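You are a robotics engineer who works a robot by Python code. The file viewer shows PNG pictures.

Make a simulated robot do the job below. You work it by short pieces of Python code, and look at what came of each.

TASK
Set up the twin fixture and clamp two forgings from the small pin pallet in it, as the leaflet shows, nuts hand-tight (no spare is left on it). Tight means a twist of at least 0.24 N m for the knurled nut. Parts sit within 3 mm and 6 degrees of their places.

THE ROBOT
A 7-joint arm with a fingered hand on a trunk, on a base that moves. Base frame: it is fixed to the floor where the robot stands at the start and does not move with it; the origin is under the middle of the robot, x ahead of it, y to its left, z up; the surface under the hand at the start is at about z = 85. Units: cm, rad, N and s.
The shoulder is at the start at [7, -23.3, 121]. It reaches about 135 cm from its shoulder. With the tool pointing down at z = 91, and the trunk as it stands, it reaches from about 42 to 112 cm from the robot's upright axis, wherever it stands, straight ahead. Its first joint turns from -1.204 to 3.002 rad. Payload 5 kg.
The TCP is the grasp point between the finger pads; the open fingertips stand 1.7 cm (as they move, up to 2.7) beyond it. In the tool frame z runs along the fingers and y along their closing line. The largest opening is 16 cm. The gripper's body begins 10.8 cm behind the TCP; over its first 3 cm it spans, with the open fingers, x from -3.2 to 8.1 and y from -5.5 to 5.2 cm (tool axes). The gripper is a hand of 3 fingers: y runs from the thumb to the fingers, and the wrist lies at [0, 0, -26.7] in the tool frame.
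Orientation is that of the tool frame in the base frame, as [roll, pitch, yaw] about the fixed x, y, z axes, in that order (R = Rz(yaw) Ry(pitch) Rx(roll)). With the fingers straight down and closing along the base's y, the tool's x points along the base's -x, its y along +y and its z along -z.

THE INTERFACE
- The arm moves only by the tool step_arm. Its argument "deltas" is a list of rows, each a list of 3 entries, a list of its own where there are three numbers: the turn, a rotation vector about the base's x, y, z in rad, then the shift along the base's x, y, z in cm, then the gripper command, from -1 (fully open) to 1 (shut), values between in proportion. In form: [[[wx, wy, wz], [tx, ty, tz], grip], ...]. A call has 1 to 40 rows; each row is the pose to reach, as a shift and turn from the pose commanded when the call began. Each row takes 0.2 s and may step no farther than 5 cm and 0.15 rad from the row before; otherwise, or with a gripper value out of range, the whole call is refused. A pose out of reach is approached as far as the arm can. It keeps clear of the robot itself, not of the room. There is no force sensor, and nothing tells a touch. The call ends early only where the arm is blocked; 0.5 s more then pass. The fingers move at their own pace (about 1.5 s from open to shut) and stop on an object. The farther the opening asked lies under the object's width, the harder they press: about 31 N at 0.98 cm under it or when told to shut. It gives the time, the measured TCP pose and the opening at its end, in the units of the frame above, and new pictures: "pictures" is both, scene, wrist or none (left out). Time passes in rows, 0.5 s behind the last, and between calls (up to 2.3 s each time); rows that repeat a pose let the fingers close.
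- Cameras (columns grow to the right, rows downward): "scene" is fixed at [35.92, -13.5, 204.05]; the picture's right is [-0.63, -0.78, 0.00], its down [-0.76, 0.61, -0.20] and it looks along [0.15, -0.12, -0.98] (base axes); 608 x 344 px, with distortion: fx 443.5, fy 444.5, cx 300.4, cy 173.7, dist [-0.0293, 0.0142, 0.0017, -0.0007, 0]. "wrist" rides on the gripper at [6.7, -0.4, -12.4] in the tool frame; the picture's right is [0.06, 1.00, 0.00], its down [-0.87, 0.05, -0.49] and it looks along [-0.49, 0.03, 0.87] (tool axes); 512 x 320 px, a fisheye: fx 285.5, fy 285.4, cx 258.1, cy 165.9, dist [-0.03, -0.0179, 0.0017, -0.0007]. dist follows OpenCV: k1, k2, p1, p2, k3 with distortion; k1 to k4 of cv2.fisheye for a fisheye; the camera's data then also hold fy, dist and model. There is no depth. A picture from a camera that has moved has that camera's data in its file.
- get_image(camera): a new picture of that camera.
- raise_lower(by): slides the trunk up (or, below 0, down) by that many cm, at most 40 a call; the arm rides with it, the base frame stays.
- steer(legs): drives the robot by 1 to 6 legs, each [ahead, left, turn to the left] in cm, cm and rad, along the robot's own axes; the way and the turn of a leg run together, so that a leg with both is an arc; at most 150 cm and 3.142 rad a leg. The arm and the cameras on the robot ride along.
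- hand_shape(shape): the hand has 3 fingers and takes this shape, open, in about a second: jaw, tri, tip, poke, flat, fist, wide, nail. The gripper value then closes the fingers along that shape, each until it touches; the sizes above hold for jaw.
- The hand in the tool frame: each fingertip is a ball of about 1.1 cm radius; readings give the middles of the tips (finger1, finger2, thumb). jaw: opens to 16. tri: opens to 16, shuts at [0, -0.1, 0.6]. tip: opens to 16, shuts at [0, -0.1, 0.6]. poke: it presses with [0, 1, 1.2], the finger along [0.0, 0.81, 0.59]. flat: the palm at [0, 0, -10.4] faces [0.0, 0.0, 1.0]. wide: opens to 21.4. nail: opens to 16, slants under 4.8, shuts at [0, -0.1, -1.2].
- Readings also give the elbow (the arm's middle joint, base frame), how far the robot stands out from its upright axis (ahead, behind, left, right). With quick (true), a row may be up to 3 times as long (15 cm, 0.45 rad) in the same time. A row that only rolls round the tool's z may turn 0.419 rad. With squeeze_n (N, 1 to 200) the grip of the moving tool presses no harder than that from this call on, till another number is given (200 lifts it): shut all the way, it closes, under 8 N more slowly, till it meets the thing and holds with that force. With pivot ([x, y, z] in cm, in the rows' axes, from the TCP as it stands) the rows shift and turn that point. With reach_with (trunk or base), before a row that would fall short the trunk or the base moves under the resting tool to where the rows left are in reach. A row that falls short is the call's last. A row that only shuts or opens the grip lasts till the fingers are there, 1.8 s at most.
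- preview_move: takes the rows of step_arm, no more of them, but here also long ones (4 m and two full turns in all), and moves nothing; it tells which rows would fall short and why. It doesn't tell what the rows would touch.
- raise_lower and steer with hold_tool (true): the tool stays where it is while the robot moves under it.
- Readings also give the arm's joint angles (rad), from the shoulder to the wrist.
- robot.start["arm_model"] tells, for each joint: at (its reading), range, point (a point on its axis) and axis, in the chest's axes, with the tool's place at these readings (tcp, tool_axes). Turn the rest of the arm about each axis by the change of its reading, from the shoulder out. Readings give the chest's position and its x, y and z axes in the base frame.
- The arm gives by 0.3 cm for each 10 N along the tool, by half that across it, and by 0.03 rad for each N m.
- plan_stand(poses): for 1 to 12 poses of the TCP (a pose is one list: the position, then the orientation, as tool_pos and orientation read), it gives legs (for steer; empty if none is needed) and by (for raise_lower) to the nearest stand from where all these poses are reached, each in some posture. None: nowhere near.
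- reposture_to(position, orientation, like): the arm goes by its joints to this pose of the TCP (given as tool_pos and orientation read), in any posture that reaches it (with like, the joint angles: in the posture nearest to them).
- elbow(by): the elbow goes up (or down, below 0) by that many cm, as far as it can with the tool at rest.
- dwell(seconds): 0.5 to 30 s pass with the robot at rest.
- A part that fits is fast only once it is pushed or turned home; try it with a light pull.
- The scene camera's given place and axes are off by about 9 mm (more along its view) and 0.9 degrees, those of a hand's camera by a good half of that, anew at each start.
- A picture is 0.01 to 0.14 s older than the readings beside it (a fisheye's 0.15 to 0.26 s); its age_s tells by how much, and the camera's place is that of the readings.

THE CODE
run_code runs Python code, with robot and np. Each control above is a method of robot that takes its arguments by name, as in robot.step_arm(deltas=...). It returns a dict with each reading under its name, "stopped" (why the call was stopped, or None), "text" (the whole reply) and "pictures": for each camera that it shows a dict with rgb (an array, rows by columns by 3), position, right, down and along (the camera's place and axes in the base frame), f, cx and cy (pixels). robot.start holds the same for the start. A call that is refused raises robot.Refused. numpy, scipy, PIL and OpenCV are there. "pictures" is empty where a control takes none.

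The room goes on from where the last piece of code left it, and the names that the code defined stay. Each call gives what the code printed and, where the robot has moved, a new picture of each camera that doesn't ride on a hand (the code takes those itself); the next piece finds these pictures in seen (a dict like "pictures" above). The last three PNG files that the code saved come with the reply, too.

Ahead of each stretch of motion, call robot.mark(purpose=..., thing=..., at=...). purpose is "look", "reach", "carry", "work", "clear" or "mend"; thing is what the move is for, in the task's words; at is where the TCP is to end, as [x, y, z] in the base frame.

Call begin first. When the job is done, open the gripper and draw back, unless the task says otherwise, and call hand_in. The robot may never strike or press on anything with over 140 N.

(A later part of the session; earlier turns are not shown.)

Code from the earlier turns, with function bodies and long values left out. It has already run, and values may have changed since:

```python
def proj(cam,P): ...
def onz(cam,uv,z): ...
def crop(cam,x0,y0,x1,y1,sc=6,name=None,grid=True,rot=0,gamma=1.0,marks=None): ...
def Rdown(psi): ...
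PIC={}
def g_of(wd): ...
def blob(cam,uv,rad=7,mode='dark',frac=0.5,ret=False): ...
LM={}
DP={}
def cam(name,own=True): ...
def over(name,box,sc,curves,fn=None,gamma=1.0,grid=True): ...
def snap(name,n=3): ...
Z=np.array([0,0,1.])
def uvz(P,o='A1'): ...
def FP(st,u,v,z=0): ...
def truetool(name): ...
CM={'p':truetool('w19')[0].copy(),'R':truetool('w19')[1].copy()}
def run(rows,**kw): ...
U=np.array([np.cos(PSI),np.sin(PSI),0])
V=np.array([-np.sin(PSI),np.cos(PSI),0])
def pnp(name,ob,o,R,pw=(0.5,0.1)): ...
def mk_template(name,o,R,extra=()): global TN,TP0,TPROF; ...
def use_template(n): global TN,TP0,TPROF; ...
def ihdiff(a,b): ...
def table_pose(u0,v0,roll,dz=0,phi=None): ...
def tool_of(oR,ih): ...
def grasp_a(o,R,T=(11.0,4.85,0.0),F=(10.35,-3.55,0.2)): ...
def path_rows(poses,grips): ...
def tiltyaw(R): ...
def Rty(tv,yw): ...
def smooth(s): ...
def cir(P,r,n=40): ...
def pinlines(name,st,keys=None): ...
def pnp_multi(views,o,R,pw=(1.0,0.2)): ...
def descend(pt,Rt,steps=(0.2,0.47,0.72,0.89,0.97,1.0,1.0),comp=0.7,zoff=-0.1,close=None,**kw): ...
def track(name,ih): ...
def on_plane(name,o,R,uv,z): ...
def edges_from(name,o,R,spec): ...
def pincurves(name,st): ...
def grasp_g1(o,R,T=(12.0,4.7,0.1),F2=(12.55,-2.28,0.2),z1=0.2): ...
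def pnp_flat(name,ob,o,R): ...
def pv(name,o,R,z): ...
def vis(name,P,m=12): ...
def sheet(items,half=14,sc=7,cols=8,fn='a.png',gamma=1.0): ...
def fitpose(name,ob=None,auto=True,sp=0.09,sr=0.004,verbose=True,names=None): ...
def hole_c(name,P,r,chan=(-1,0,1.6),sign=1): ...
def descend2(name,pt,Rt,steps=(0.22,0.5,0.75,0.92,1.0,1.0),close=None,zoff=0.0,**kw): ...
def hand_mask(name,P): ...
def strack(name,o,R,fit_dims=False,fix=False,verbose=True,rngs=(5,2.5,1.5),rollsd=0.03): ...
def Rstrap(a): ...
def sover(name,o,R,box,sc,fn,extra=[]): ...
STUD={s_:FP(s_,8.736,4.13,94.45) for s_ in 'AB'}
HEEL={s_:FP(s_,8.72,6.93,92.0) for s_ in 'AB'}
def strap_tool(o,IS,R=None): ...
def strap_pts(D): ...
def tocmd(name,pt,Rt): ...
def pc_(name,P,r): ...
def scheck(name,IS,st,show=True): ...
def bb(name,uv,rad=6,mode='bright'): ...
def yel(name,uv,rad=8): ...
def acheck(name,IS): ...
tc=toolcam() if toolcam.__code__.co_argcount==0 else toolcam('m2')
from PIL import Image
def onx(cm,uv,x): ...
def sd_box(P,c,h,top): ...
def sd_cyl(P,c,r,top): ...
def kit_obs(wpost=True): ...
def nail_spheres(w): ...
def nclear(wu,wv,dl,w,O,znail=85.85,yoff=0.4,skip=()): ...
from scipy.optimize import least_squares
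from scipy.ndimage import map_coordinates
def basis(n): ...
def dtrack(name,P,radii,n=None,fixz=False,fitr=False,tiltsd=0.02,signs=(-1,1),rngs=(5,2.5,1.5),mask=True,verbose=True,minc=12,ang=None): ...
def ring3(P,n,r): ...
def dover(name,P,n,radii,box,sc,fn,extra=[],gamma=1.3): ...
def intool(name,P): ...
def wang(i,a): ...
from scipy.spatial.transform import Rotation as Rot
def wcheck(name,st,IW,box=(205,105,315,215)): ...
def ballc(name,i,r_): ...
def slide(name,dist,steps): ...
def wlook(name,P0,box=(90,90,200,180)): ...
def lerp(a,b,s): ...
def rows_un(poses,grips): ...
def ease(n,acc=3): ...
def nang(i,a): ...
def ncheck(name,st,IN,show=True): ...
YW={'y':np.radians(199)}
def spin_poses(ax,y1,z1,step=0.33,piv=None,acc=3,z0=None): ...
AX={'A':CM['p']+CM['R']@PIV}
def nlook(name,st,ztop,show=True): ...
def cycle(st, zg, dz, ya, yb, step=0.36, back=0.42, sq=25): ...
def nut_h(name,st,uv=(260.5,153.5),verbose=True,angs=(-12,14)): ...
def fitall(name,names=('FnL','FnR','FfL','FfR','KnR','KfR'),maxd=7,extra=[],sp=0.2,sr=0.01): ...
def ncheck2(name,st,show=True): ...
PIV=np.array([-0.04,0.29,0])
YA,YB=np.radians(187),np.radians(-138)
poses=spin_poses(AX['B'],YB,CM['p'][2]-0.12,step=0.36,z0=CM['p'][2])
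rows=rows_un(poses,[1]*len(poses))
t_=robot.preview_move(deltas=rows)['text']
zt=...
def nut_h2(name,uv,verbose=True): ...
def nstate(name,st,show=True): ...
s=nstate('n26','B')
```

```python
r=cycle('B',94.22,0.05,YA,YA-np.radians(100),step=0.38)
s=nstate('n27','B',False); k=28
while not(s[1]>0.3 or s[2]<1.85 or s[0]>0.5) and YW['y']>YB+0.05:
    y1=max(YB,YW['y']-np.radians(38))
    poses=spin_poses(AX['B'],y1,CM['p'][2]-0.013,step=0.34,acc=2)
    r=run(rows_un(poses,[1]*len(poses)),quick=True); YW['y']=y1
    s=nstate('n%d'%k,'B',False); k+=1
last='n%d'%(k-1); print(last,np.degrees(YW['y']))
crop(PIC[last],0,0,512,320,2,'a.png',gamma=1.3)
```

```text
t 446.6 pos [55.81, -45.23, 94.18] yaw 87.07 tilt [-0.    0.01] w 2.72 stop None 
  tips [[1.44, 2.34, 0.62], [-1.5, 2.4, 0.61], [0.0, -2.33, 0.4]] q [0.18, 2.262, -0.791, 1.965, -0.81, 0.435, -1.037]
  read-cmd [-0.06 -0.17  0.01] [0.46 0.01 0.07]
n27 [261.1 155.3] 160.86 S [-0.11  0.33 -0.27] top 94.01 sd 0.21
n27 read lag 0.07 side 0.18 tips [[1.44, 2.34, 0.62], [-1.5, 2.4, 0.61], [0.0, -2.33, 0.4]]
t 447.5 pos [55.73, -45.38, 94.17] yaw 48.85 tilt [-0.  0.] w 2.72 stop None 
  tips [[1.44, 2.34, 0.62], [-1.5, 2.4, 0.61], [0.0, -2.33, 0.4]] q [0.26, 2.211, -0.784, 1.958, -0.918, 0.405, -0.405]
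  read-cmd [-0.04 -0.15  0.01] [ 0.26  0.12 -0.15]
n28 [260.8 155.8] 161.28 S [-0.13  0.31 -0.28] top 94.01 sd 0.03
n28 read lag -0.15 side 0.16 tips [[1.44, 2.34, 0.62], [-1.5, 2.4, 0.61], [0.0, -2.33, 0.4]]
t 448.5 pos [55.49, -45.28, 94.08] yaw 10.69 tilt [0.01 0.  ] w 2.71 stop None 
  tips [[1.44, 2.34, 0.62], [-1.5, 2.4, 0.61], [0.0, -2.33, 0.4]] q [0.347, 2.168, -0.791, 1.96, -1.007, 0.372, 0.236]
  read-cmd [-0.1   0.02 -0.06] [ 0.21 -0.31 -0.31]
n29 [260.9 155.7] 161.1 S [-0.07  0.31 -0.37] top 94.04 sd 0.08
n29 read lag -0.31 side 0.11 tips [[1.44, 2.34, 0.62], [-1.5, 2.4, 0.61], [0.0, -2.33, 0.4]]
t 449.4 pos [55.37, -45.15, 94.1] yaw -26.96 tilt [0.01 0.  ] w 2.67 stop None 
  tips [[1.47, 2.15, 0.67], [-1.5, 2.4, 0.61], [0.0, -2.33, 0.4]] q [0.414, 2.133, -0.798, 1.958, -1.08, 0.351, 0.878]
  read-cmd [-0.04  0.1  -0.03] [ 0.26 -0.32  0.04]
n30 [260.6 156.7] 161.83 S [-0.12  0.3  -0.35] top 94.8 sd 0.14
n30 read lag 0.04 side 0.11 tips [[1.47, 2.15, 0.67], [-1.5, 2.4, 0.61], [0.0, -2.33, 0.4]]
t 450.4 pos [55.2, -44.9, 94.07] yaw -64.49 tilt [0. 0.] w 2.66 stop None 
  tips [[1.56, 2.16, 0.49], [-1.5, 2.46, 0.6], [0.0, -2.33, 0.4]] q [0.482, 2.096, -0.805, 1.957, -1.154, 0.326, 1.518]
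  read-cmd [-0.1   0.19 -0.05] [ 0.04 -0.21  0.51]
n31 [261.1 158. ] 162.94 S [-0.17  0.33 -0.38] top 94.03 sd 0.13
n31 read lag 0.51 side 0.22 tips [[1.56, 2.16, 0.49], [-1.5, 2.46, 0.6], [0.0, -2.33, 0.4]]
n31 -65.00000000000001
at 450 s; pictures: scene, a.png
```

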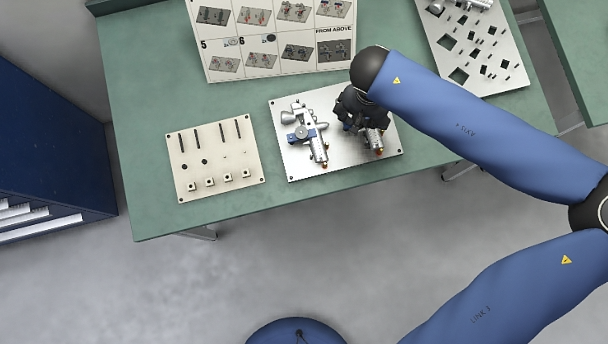

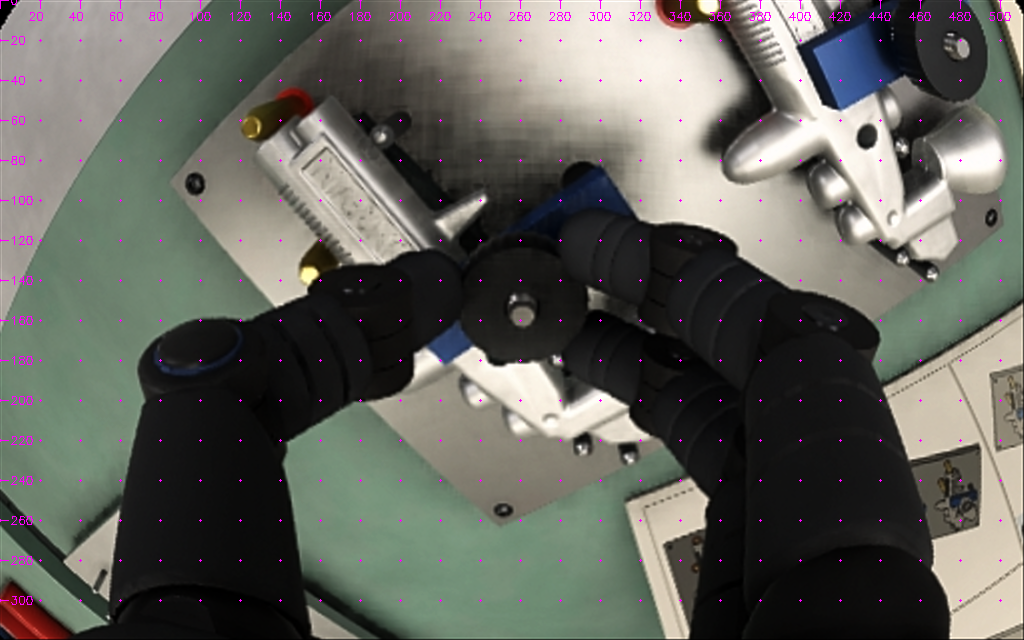

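```python
def bolt_blob(name,uv,rp):
    im=PIC[name]['rgb'].astype(float).mean(2)
    import cv2
    R_=int(rp*2+12); x,y=int(round(uv[0])),int(round(uv[1]))
    pad=cv2.copyMakeBorder(im,R_,R_,R_,R_,cv2.BORDER_REPLICATE); s=np.log(pad[y:y+2*R_+1,x:x+2*R_+1]+10)
    d=cv2.GaussianBlur(s,(0,0),rp*1.4)-cv2.GaussianBlur(s,(0,0),rp*0.6)
    yy,xx=np.mgrid[-R_:R_+1,-R_:R_+1]; d[np.hypot(xx,yy)>13]=-9
    j=np.unravel_index(d.argmax(),d.shape); q=np.array([x+xx[j],y+yy[j]],float)
    return blob(PIC[name],q,int(rp+2)),d.max()
def truelag(name,st,ycmd):
    DP.pop(name,None); c=cam(name); ob=[]
    for k in ('FnL','FnR','FfL','FfR'):
        P=np.array(LM[k]); uv=proj(c,np.array([P]))[0]
        if not(9<uv[0]<502 and 9<uv[1]<310): continue
        rp=np.linalg.norm(proj(c,cir(P,0.45))-uv,axis=1).mean()
        b,q=bolt_blob(name,uv,rp)
        if q>0.3: ob.append((k,P,b,0.4))
    uv=proj(c,np.array([STUD[st]]))[0]; b=blob(PIC[name],blob(PIC[name],uv,9,mode='bright'),7,mode='bright'); ob.append(('stud',STUD[st],b,0.7))
    fitpose(name,ob=ob,auto=False,sp=0.2,sr=0.015)
    p,Rr=truetool(name); l=np.degrees(Rot.from_matrix(Rr@Rdown(np.radians(ycmd)).T).as_rotvec())
    print(name,'true lag',np.round(l,2)); return l[2]
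for n,y in (('n26',-138),('n27',87),('n28',49),('n29',11),('n30',-27),('n31',-65)): truelag(n,'B',y)
for n,y in (('n12',-124),('n13',-124),('n14',-124)): truelag(n,'A',y)
```

```text
n26 [('FnR', [0.2, 0.0]), ('stud', [-0.5, -0.0])] tool-read (u,v,z) [-0.08 -0.14 -0.05]
n26 true lag [-0.44  0.59  2.4 ]
n27 [('FnR', [0.1, -0.2]), ('stud', [-0.2, 0.4])] tool-read (u,v,z) [ 0.13 -0.06  0.35]
n27 true lag [-0.06 -1.48  3.94]
n28 [('FfL', [0.2, 0.1]), ('FfR', [0.0, -0.1]), ('stud', [-0.4, 0.0])] tool-read (u,v,z) [-0.03  0.05  0.04]
n28 true lag [0.41 0.08 2.31]
n29 [('stud', [-0.0, 0.0])] tool-read (u,v,z) [ 0.1  -0.04  0.03]
n29 true lag [ 0.08 -0.49 -0.4 ]
n30 [('stud', [-0.0, 0.0])] tool-read (u,v,z) [ 0.02 -0.1   0.01]
n30 true lag [ 0.07 -0.29 -0.06]
n31 [('FnR', [0.1, -0.1]), ('FfL', [0.0, -0.1]), ('FfR', [0.0, 0.1]), ('stud', [-0.3, 0.3])] tool-read (u,v,z) [ 0.06 -0.08  0.03]
n31 true lag [-0.22 -0.23  2.2 ]
n12 [('FnL', [-0.3, -3.6]), ('FnR', [4.1, 0.4]), ('FfL', [-0.3, 0.6]), ('stud', [-0.5, -0.0])] tool-read (u,v,z) [0.17 0.2  0.22]
n12 true lag [-2.6   1.1   1.07]
n13 [('FnL', [0.1, 0.2]), ('FfL', [0.1, -0.1]), ('stud', [-0.3, -0.2])] tool-read (u,v,z) [ 0.01 -0.08  0.03]
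n13 true lag [0.01 0.55 2.47]
n14 [('FnL', [0.0, 0.2]), ('FfL', [0.1, -0.1]), ('stud', [-0.4, -0.4])] tool-read (u,v,z) [-0.08 -0.07  0.01]
n14 true lag [0.05 0.61 3.6 ]
at 450 s; pictures: none, as the robot has not moved
```

```python
while YW['y']>YB+0.05:
    y1=max(YB,YW['y']-np.radians(36.5))
    poses=spin_poses(AX['B'],y1,CM['p'][2]-0.013,step=0.34,acc=2)
    r=run(rows_un(poses,[1]*len(poses)),quick=True); YW['y']=y1
    s=nstate('n%d'%k,'B',False); l=truelag('n%d'%k,'B',np.degrees(y1)); k+=1
    if s[1]>0.4 or s[2]<1.75 or l>3.3: break
last='n%d'%(k-1); print(last,np.degrees(YW['y']))
crop(PIC[last],0,0,512,320,2,'a.png',gamma=1.3)
```

```text
t 451.5 pos [55.55, -44.17, 93.98] yaw -100.88 tilt [-0. -0.] w 2.44 stop None 
  tips [[1.48, 1.27, 0.3], [-1.54, 2.71, 0.68], [0.01, -2.16, 0.4]] q [0.534, 2.058, -0.801, 1.957, -1.222, 0.302, 2.152]
  read-cmd [ 0.25  0.74 -0.12] [-0.13  0.24  0.63]
n32 [259.5 168.6] 173.37 S [-0.74  0.29 -0.47] top 94.03 sd 0.03
n32 read lag 0.63 side 0.78 tips [[1.48, 1.27, 0.3], [-1.54, 2.71, 0.68], [0.01, -2.16, 0.4]]
n32 [('stud', [-0.0, 0.0])] tool-read (u,v,z) [-0.05 -0.09  0.04]
n32 true lag [-0.29  0.39  0.55]
n32 -101.50000000000003
at 451 s; pictures: scene, a.png
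```

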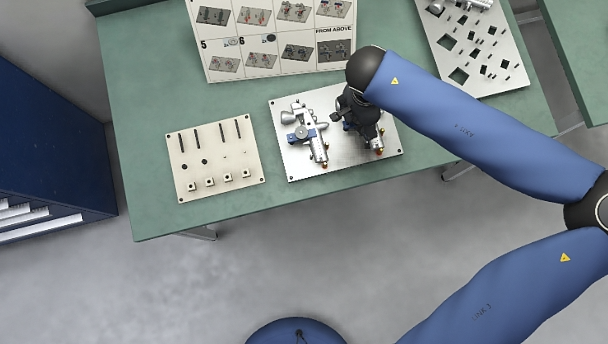

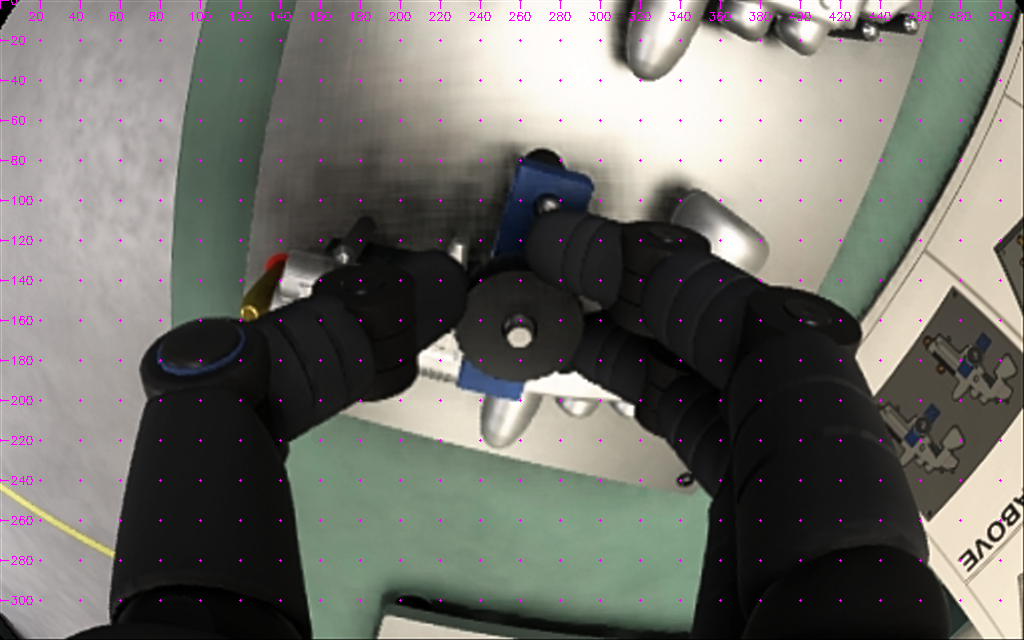

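```python
p0=CM['p'].copy(); R0=CM['R'].copy(); d=np.array([0.25,0.74,0])*0.6; g46=g_of(4.6)
pz=p0+Z*0.12
poses=[(p0+d,R0),(p0+d,R0),(pz+d*0.4,R0),(pz,R0),(pz,R0),(pz,R0)]; gs=[1,g46,g46,g46,1,1]
y1=YW['y']-np.radians(20)
f=spin_poses(AX['B'],y1,pz[2],step=0.12,acc=2,z0=pz[2]); poses+=f+[f[-1]]; gs+=[1]*(len(f)+1)
robot.mark(purpose='work',thing='knurled nut',at=[float(x) for x in f[-1][0]])
r=run(rows_un(poses,gs),squeeze_n=30); YW['y']=y1
s=nstate('n33','B',True); l=truelag('n33','B',np.degrees(y1))
```

```text
t 455.8 pos [55.38, -44.56, 93.98] yaw -120.53 tilt [-0.   -0.01] w 2.65 stop None 
  tips [[1.5, 2.09, 0.56], [-1.44, 2.38, 0.55], [-0.06, -2.28, 0.43]] q [0.564, 2.047, -0.806, 1.953, -1.253, 0.29, 2.487]
  read-cmd [ 0.03  0.26 -0.24] [-0.41  0.21  0.97]
n33 [261.3 157.7] 162.59 S [-0.1   0.34 -0.47] top 94.02 sd 0.01
n33 read lag 0.97 side 0.26 tips [[1.5, 2.09, 0.56], [-1.44, 2.38, 0.55], [-0.06, -2.28, 0.43]]
n33 [('stud', [0.0, 0.1])] tool-read (u,v,z) [ 0.09 -0.17  0.09]
n33 true lag [-0.85  0.23  1.07]
at 456 s; pictures: scene, a.png
```

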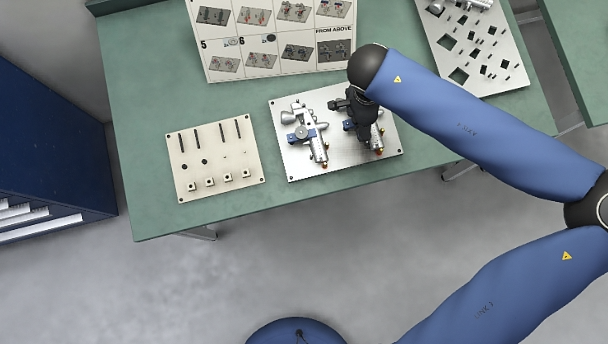

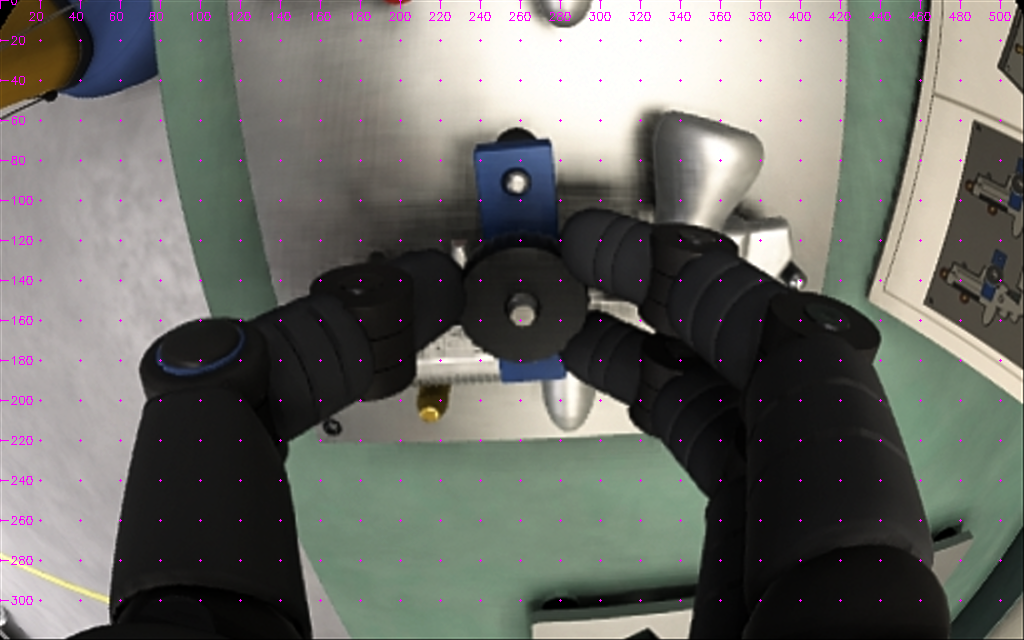

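```python
robot.mark(purpose='clear',thing='knurled nut',at=[float(x) for x in CM['p']+Z*4])
p0=CM['p'].copy(); R0=CM['R'].copy()
r=run(path_rows([(p0,R0)]*2,[g46]*2))
snap('n34')
def relrot(a,b):
    import cv2
    A=cv2.cvtColor(PIC[a]['rgb'].astype(np.uint8),cv2.COLOR_RGB2GRAY); B=cv2.cvtColor(PIC[b]['rgb'].astype(np.uint8),cv2.COLOR_RGB2GRAY)
    m=np.zeros_like(A); m[0:100]=255; m[60:230,440:]=255; m[205:,170:340]=255
    f=cv2.goodFeaturesToTrack(A,150,0.02,6,mask=m)
    g,st_,er=cv2.calcOpticalFlowPyrLK(A,B,f,None,winSize=(15,15),maxLevel=3)
    f=f[st_.ravel()==1].reshape(-1,2).astype(float); g=g[st_.ravel()==1].reshape(-1,2).astype(float)
    p,Rr=truetool(a); zt=p[2]-87.5
    X=np.array([onz(tc,q,zt).ravel() for q in f])
    def fn(x): return (proj(tc,Rot.from_rotvec(x[:3]).apply(X)+x[3:])-g).ravel()
    s_=least_squares(fn,np.zeros(6),loss='cauchy',f_scale=0.3)
    print(a,b,len(f),'rot deg',np.round(np.degrees(s_.x[:3]),2),'shift',np.round(s_.x[3:],2),'mad',np.round(np.median(np.abs(s_.fun)),2))
    return s_.x
x=relrot('n33','n34'); print('twist Nm',abs(x[2])/0.03)
crop(PIC['n34'],0,0,512,320,2,'a.png',gamma=1.3)
```

```text
t 457.2 pos [55.36, -44.87, 94.16] yaw -121.50 tilt [-0.   -0.01] w 4.58 stop None 
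  tips [[1.44, 3.4, 0.57], [-1.51, 3.31, 0.7], [0.02, -3.51, 0.5]] q [0.565, 2.047, -0.805, 1.95, -1.255, 0.291, 2.499]
  read-cmd [ 0.01 -0.05 -0.06] [-0.32  0.24 -0.  ]
n33 n34 98 rot deg [ 0.15  0.   -0.9 ] shift [ 0.11 -0.05  0.18] mad 0.23
twist Nm 0.5216127676358346
at 457 s; pictures: scene, a.png
```

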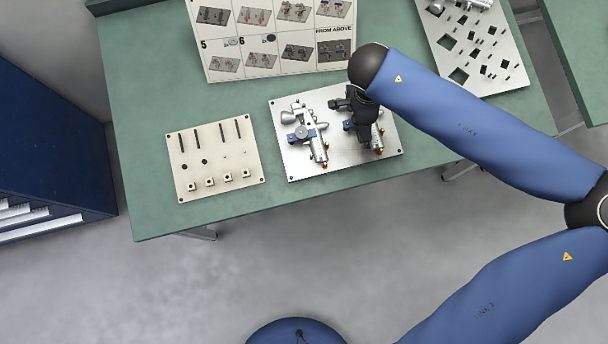

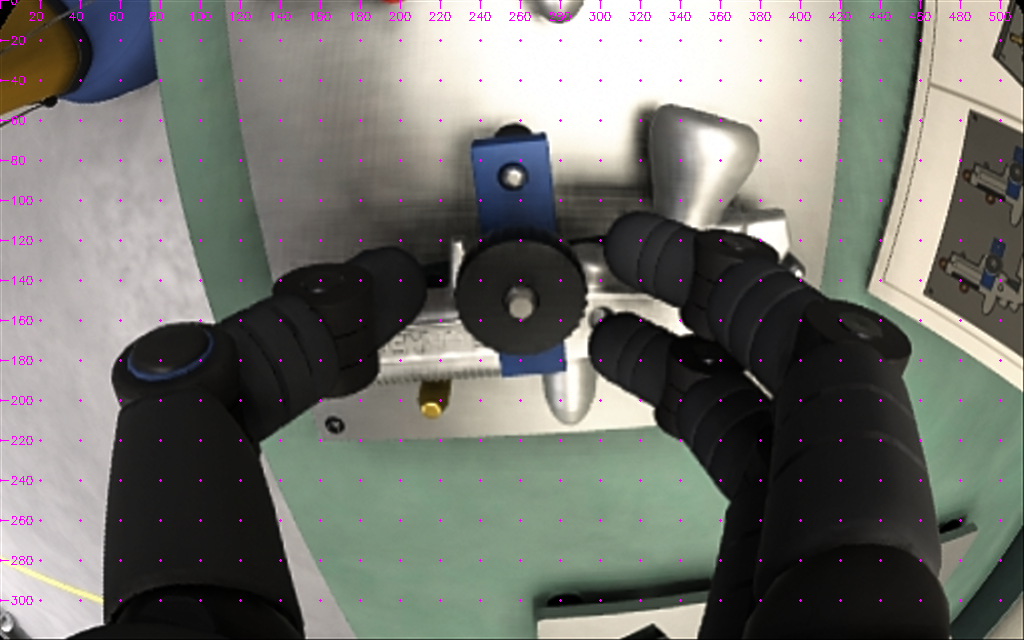

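```python
ya=np.radians(-100); Ra=Rdown(ya)
pa=np.r_[AX['A'][:2],0]-Ra@PIV; pa[2]=94.22
p0=CM['p'].copy(); R0=CM['R'].copy()
robot.mark(purpose='reach',thing='knurled nut',at=[float(x) for x in pa])
prof=[(0,0.8),(0.01,2.0),(0.1,3.0),(0.3,3.4),(0.52,3.4),(0.74,3.4),(0.92,3.1),(0.995,2.3),(1,1.3),(1,0.5),(1,0.1),(1,0)]
poses=[(lerp(p0,pa,s_)+Z*h_,Rdown(lerp(YW['y'],ya,s_))) for s_,h_ in prof]
r=run(rows_un(poses,[g46]*len(poses))); YW['y']=ya
y1=ya-np.radians(20)
f=spin_poses(AX['A'],y1,pa[2],step=0.12,acc=2,z0=pa[2])
robot.mark(purpose='work',thing='knurled nut',at=[float(x) for x in f[-1][0]])
poses=[(pa,Ra)]*2+f+[f[-1]]
r=run(rows_un(poses,[1]*len(poses)),squeeze_n=30); YW['y']=y1
s=nstate('n35','A',True)
```

```text
t 459.9 pos [61.59, -31.13, 94.19] yaw -100.19 tilt [-0. -0.] w 4.57 stop None 
  tips [[1.44, 3.4, 0.57], [-1.51, 3.31, 0.7], [0.02, -3.51, 0.5]] q [0.168, 2.004, -0.368, 2.058, -1.211, 0.281, 2.431]
  read-cmd [ 0.03 -0.05 -0.03] [-0.23  0.01 -0.19]
t 462.1 pos [61.66, -30.97, 94.12] yaw -118.81 tilt [-0.01 -0.  ] w 2.57 stop None 
  tips [[1.5, 2.1, 0.49], [-1.55, 2.31, 0.59], [0.01, -2.35, 0.4]] q [0.183, 1.977, -0.358, 2.053, -1.25, 0.276, 2.751]
  read-cmd [ 0.06  0.02 -0.1 ] [-0.02  0.31  1.19]
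n35 [259.7 155.6] 160.76 S [-0.07  0.25 -0.33] top 94.01 sd 0.02
n35 read lag 1.19 side 0.06 tips [[1.5, 2.1, 0.49], [-1.55, 2.31, 0.59], [0.01, -2.35, 0.4]]
at 462 s; pictures: scene, a.png
```

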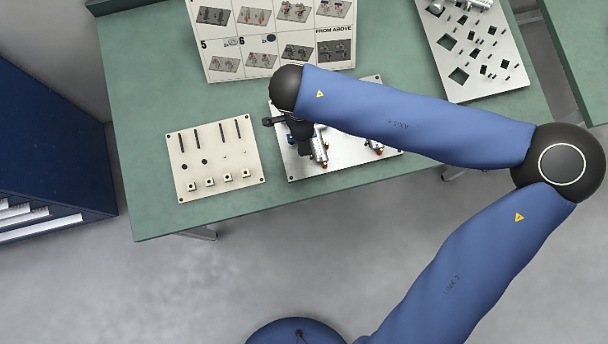

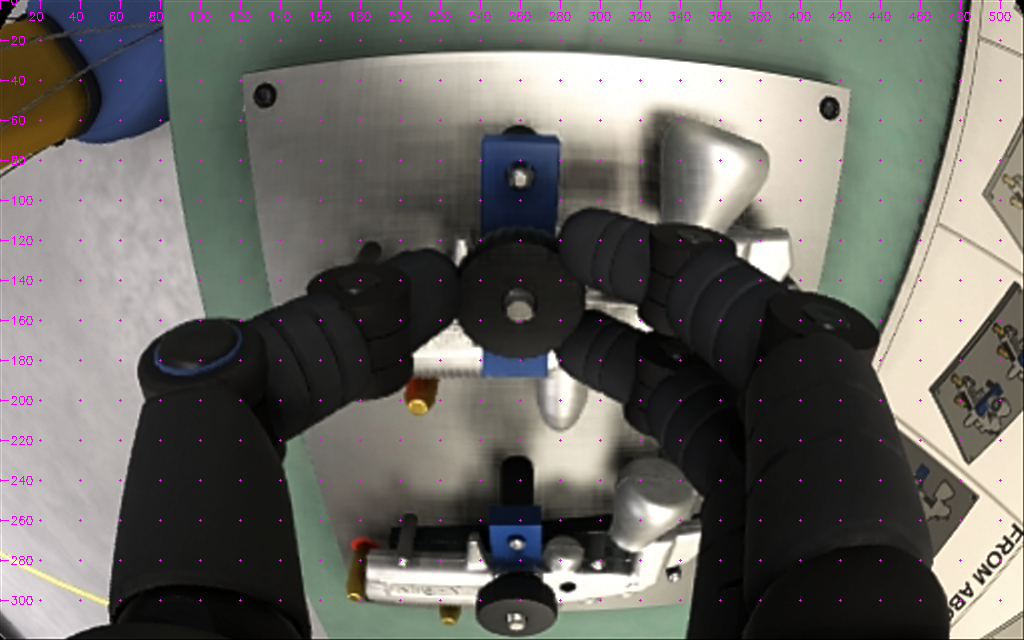

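```python
p0=CM['p'].copy(); R0=CM['R'].copy()
end=p0+Z*17-U*5-V*1
robot.mark(purpose='clear',thing='knurled nut',at=[float(x) for x in end])
r=run(path_rows([(p0,R0)],[g46]))
snap('n36'); x=relrot('n35','n36'); print('twist Nm',abs(x[2])/0.03)
prof=[(0,0.8),(0,2.2),(0.05,4.4),(0.2,7.2),(0.42,10.2),(0.65,13),(0.85,15.3),(0.96,16.6),(1,17),(1,17)]
poses=[(np.r_[lerp(p0,end,s_)[:2],p0[2]+h_],R0) for s_,h_ in prof]
r=run(path_rows(poses,[g46,g46,0.2,-0.05,-0.3,-0.55,-0.8,-1,-1,-1]))
snap('z1'); fitall('z1',maxd=8)
crop(PIC['z1'],100,0,420,260,4,'a.png',gamma=1.2)
sc=robot.get_image(camera='scene')
im=sc['pictures']['scene']['rgb'] if 'pictures' in sc else sc['rgb']
Image.fromarray(im).resize((608*2,344*2),Image.BICUBIC).save('b.png')
```

```text
t 463.5 pos [61.54, -31.0, 94.2] yaw -120.01 tilt [-0. -0.] w 4.64 stop None 
  tips [[1.53, 3.3, 0.69], [-1.43, 3.46, 0.61], [0.04, -3.45, 0.51]] q [0.185, 1.977, -0.358, 2.053, -1.251, 0.278, 2.77]
  read-cmd [-0.06 -0.01 -0.02] [-0.05  0.26 -0.01]
n35 n36 120 rot deg [-0.01  0.07 -2.61] shift [ 0.04 -0.02  0.08] mad 0.16
twist Nm 1.5171056156614848
t 465.9 pos [56.59, -30.05, 111.37] yaw -120.01 tilt [-0. -0.] w 15.91 stop None 
  tips [[1.43, 8.98, 0.55], [-1.54, 8.96, 0.51], [-0.01, -9.39, 0.44]] q [0.3, 2.285, -0.344, 2.107, -1.223, 0.586, 2.758]
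  read-cmd [-0.04 -0.19  0.15] [-0.05  0.26 -0.01]
z1 [('FnL', [-0.1, -0.2]), ('FnR', [0.3, -0.1]), ('FfL', [-0.2, 0.1]), ('FfR', [-0.0, 0.2])] tool-read (u,v,z) [-0.    0.01 -0.02]
at 466 s; pictures: scene, a.png, b.png
```

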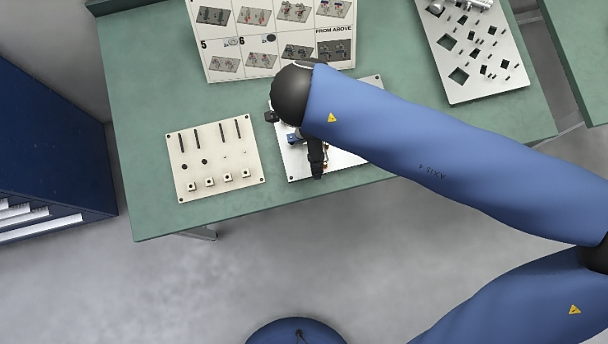

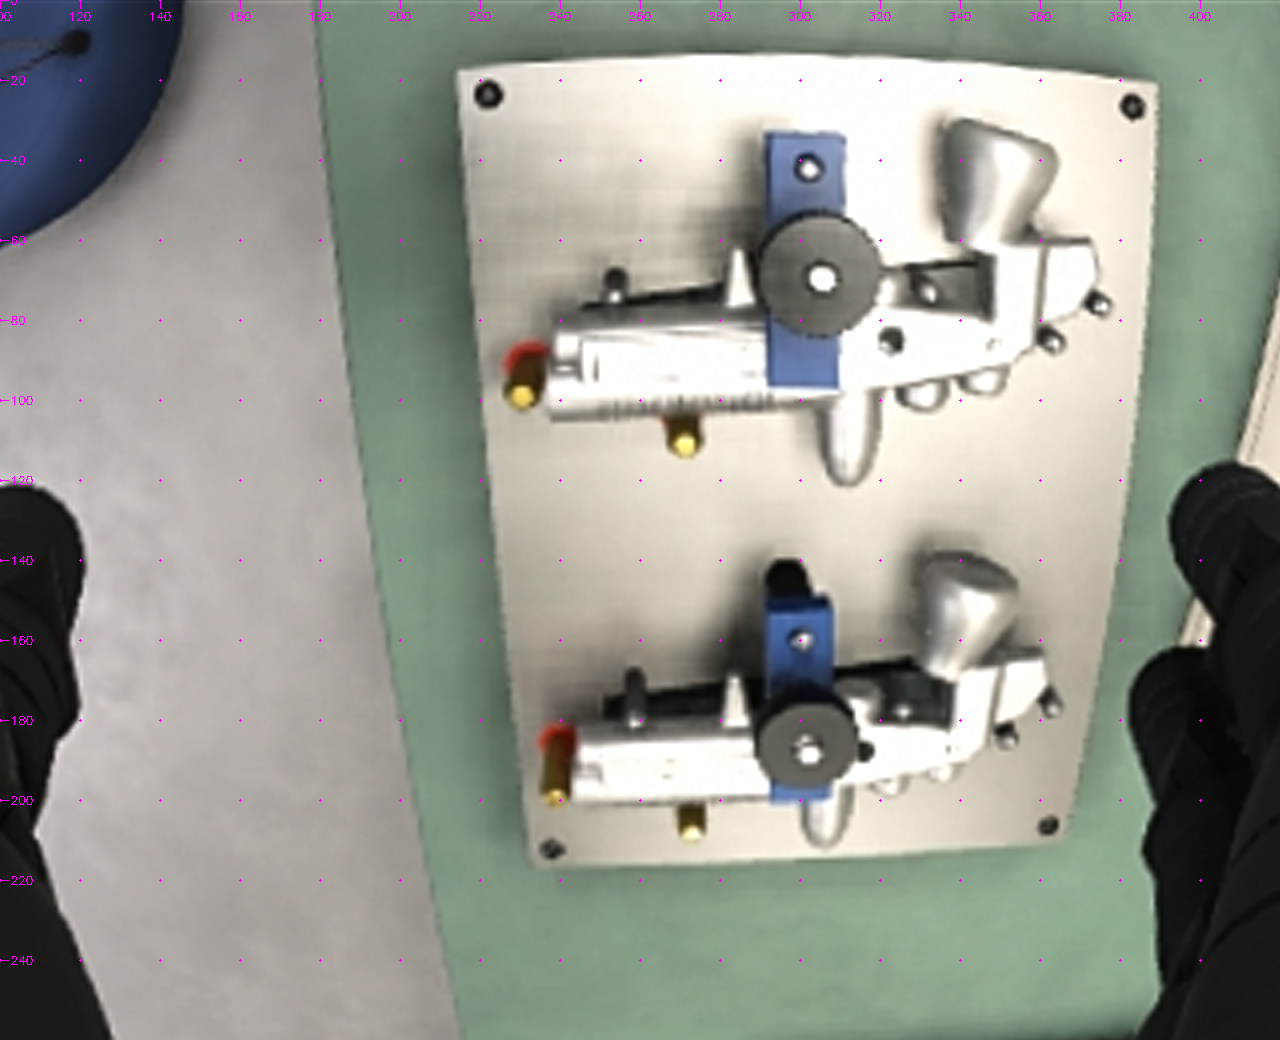

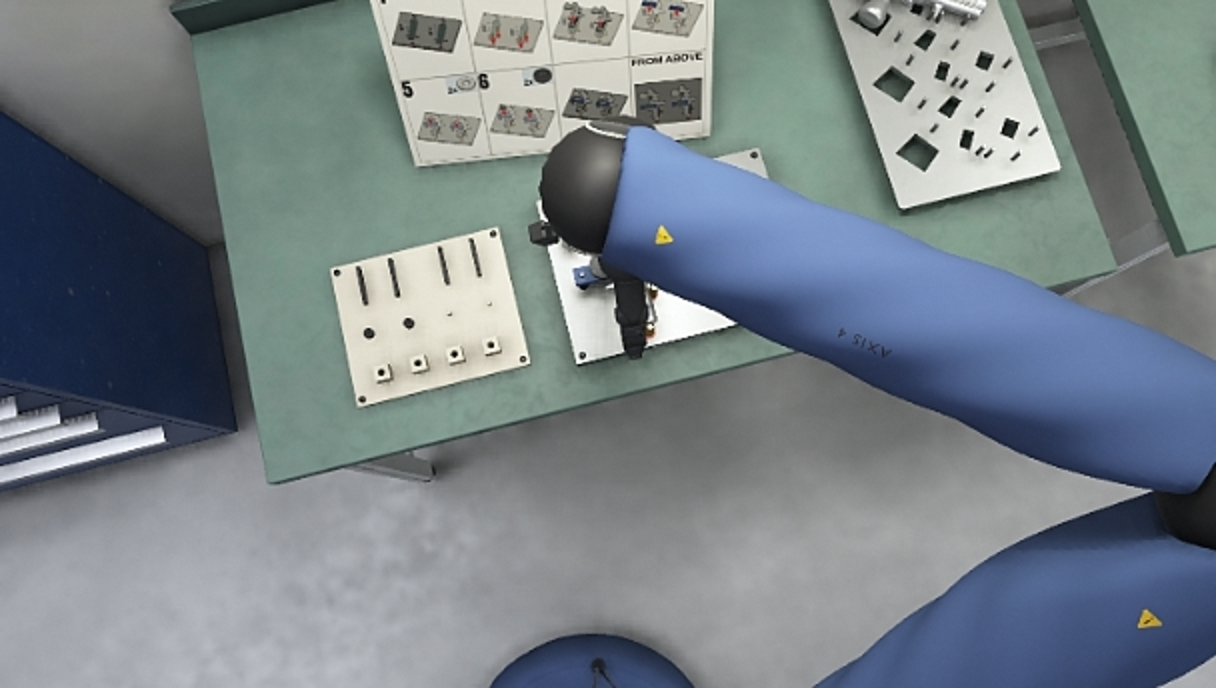

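```python
def loc(name,uv,z,st): 
    q=uvz(onz(cam(name),np.array(uv,float),z).ravel()); 
    return np.round(q[:2]+([ -0.02,15.23] if st=='B' else 0),2)
print('A hole before/after',loc('m1',blob(PIC['m1'],(220,66.5),9),90.2,'A'),loc('z1',blob(PIC['z1'],(322.7,85),5),90.2,'A'))
print('B hole before/after',loc('k9',blob(PIC['k9'],(225.3,72),9),90.2,'B'),loc('n34',(301,157.5),90.2,'B'))
for st,uvs in (('A',((230.5,99),(271.3,111))),('B',((238.7,199),(273,207.7)))):
    print(st,'brass pin tops',[loc('z1',yel('z1',uv,4),90.8,st) for uv in uvs])
oA,RA=strack('z1',np.r_[STUD['A'][:2],91.5],Rstrap(0),rollsd=0.01,rngs=(2.5,1.5))
ims=[]
for st in 'AB':
    us=np.arange(-2,22,1/45); vs=np.arange(10,-6,-1/45)
    G=np.array([FP(st,0,0,90.2)])+us[None,:,None]*U+vs[:,None,None]*V
    q=proj(cam('z1'),G.reshape(-1,3)).reshape(len(vs),len(us),2).astype(np.float32)
    import cv2
    ims.append(cv2.remap(PIC['z1']['rgb'].astype(np.uint8),q[...,0],q[...,1],cv2.INTER_CUBIC))
Image.fromarray(np.vstack(ims)).save('a.png')
```

```text
A hole before/after [11.55  1.45] [11.61  1.4 ]
B hole before/after [11.35  1.46] [11.37  1.52]
A brass pin tops [array([ 0.06, -0.  ]), array([ 5.01, -1.84])]
B brass pin tops [array([-0.03,  0.09]), array([ 4.98, -1.85])]
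z1 n 96 rms 0.47 mid [ 8.46  4.21 92.83] end [ 8.52  7.01 92.8 ] roll,pitch,ang [ 0.42  0.47 -1.21]
at 466 s; pictures: a.png
```

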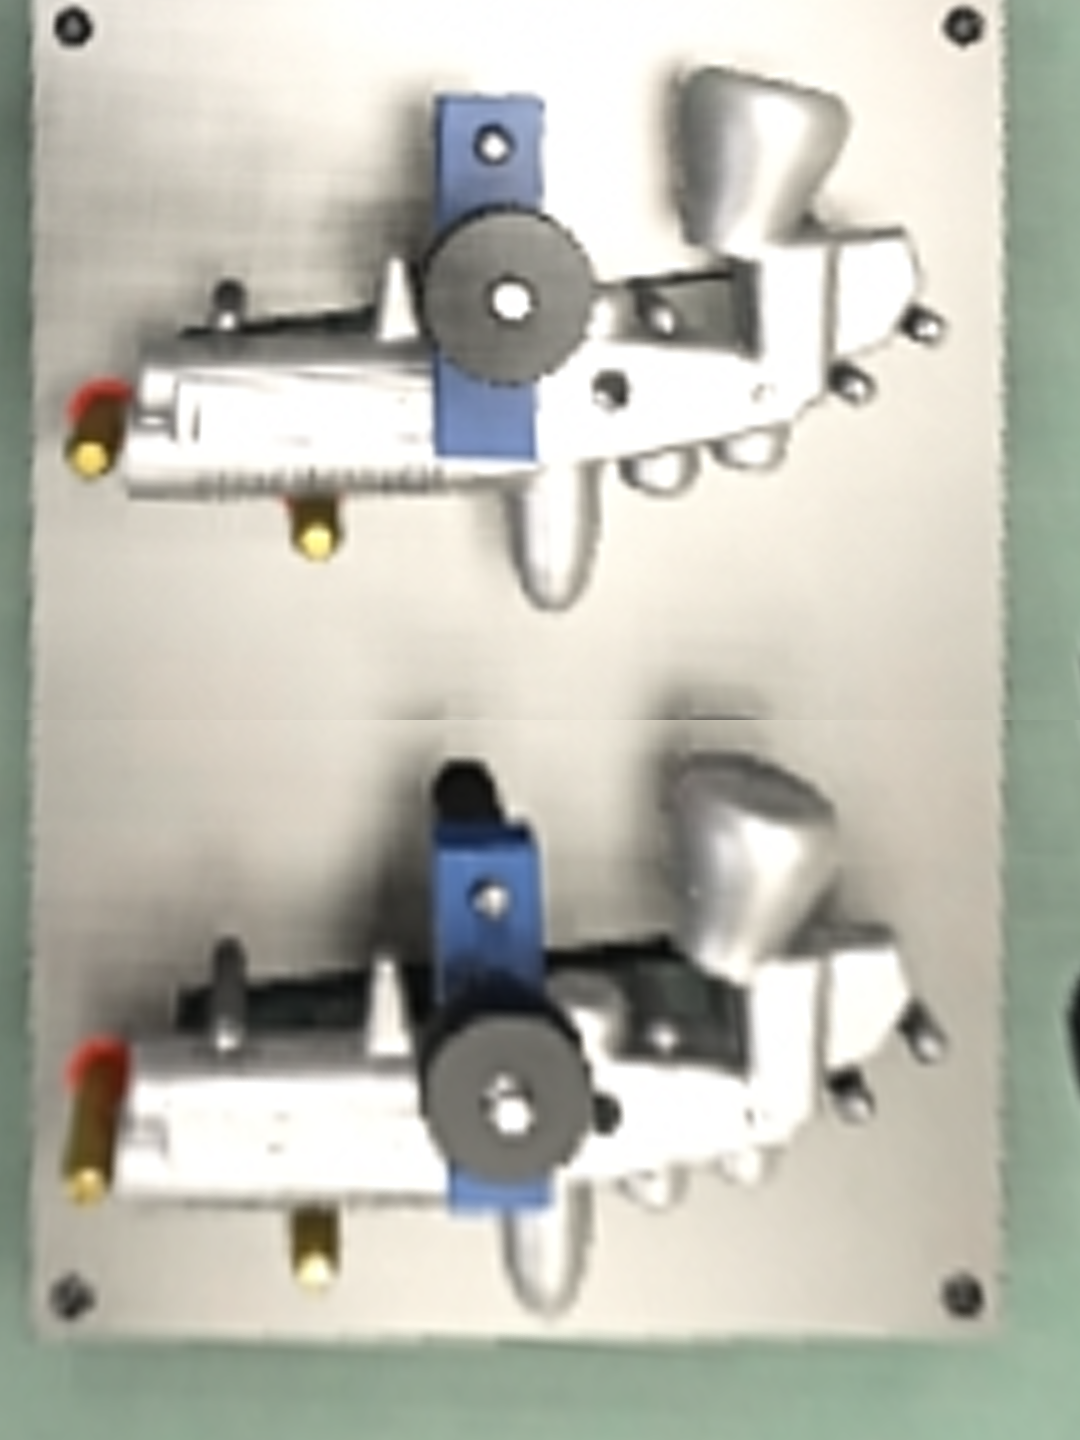

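Request:
hand_in()

```text
Handed in.
```

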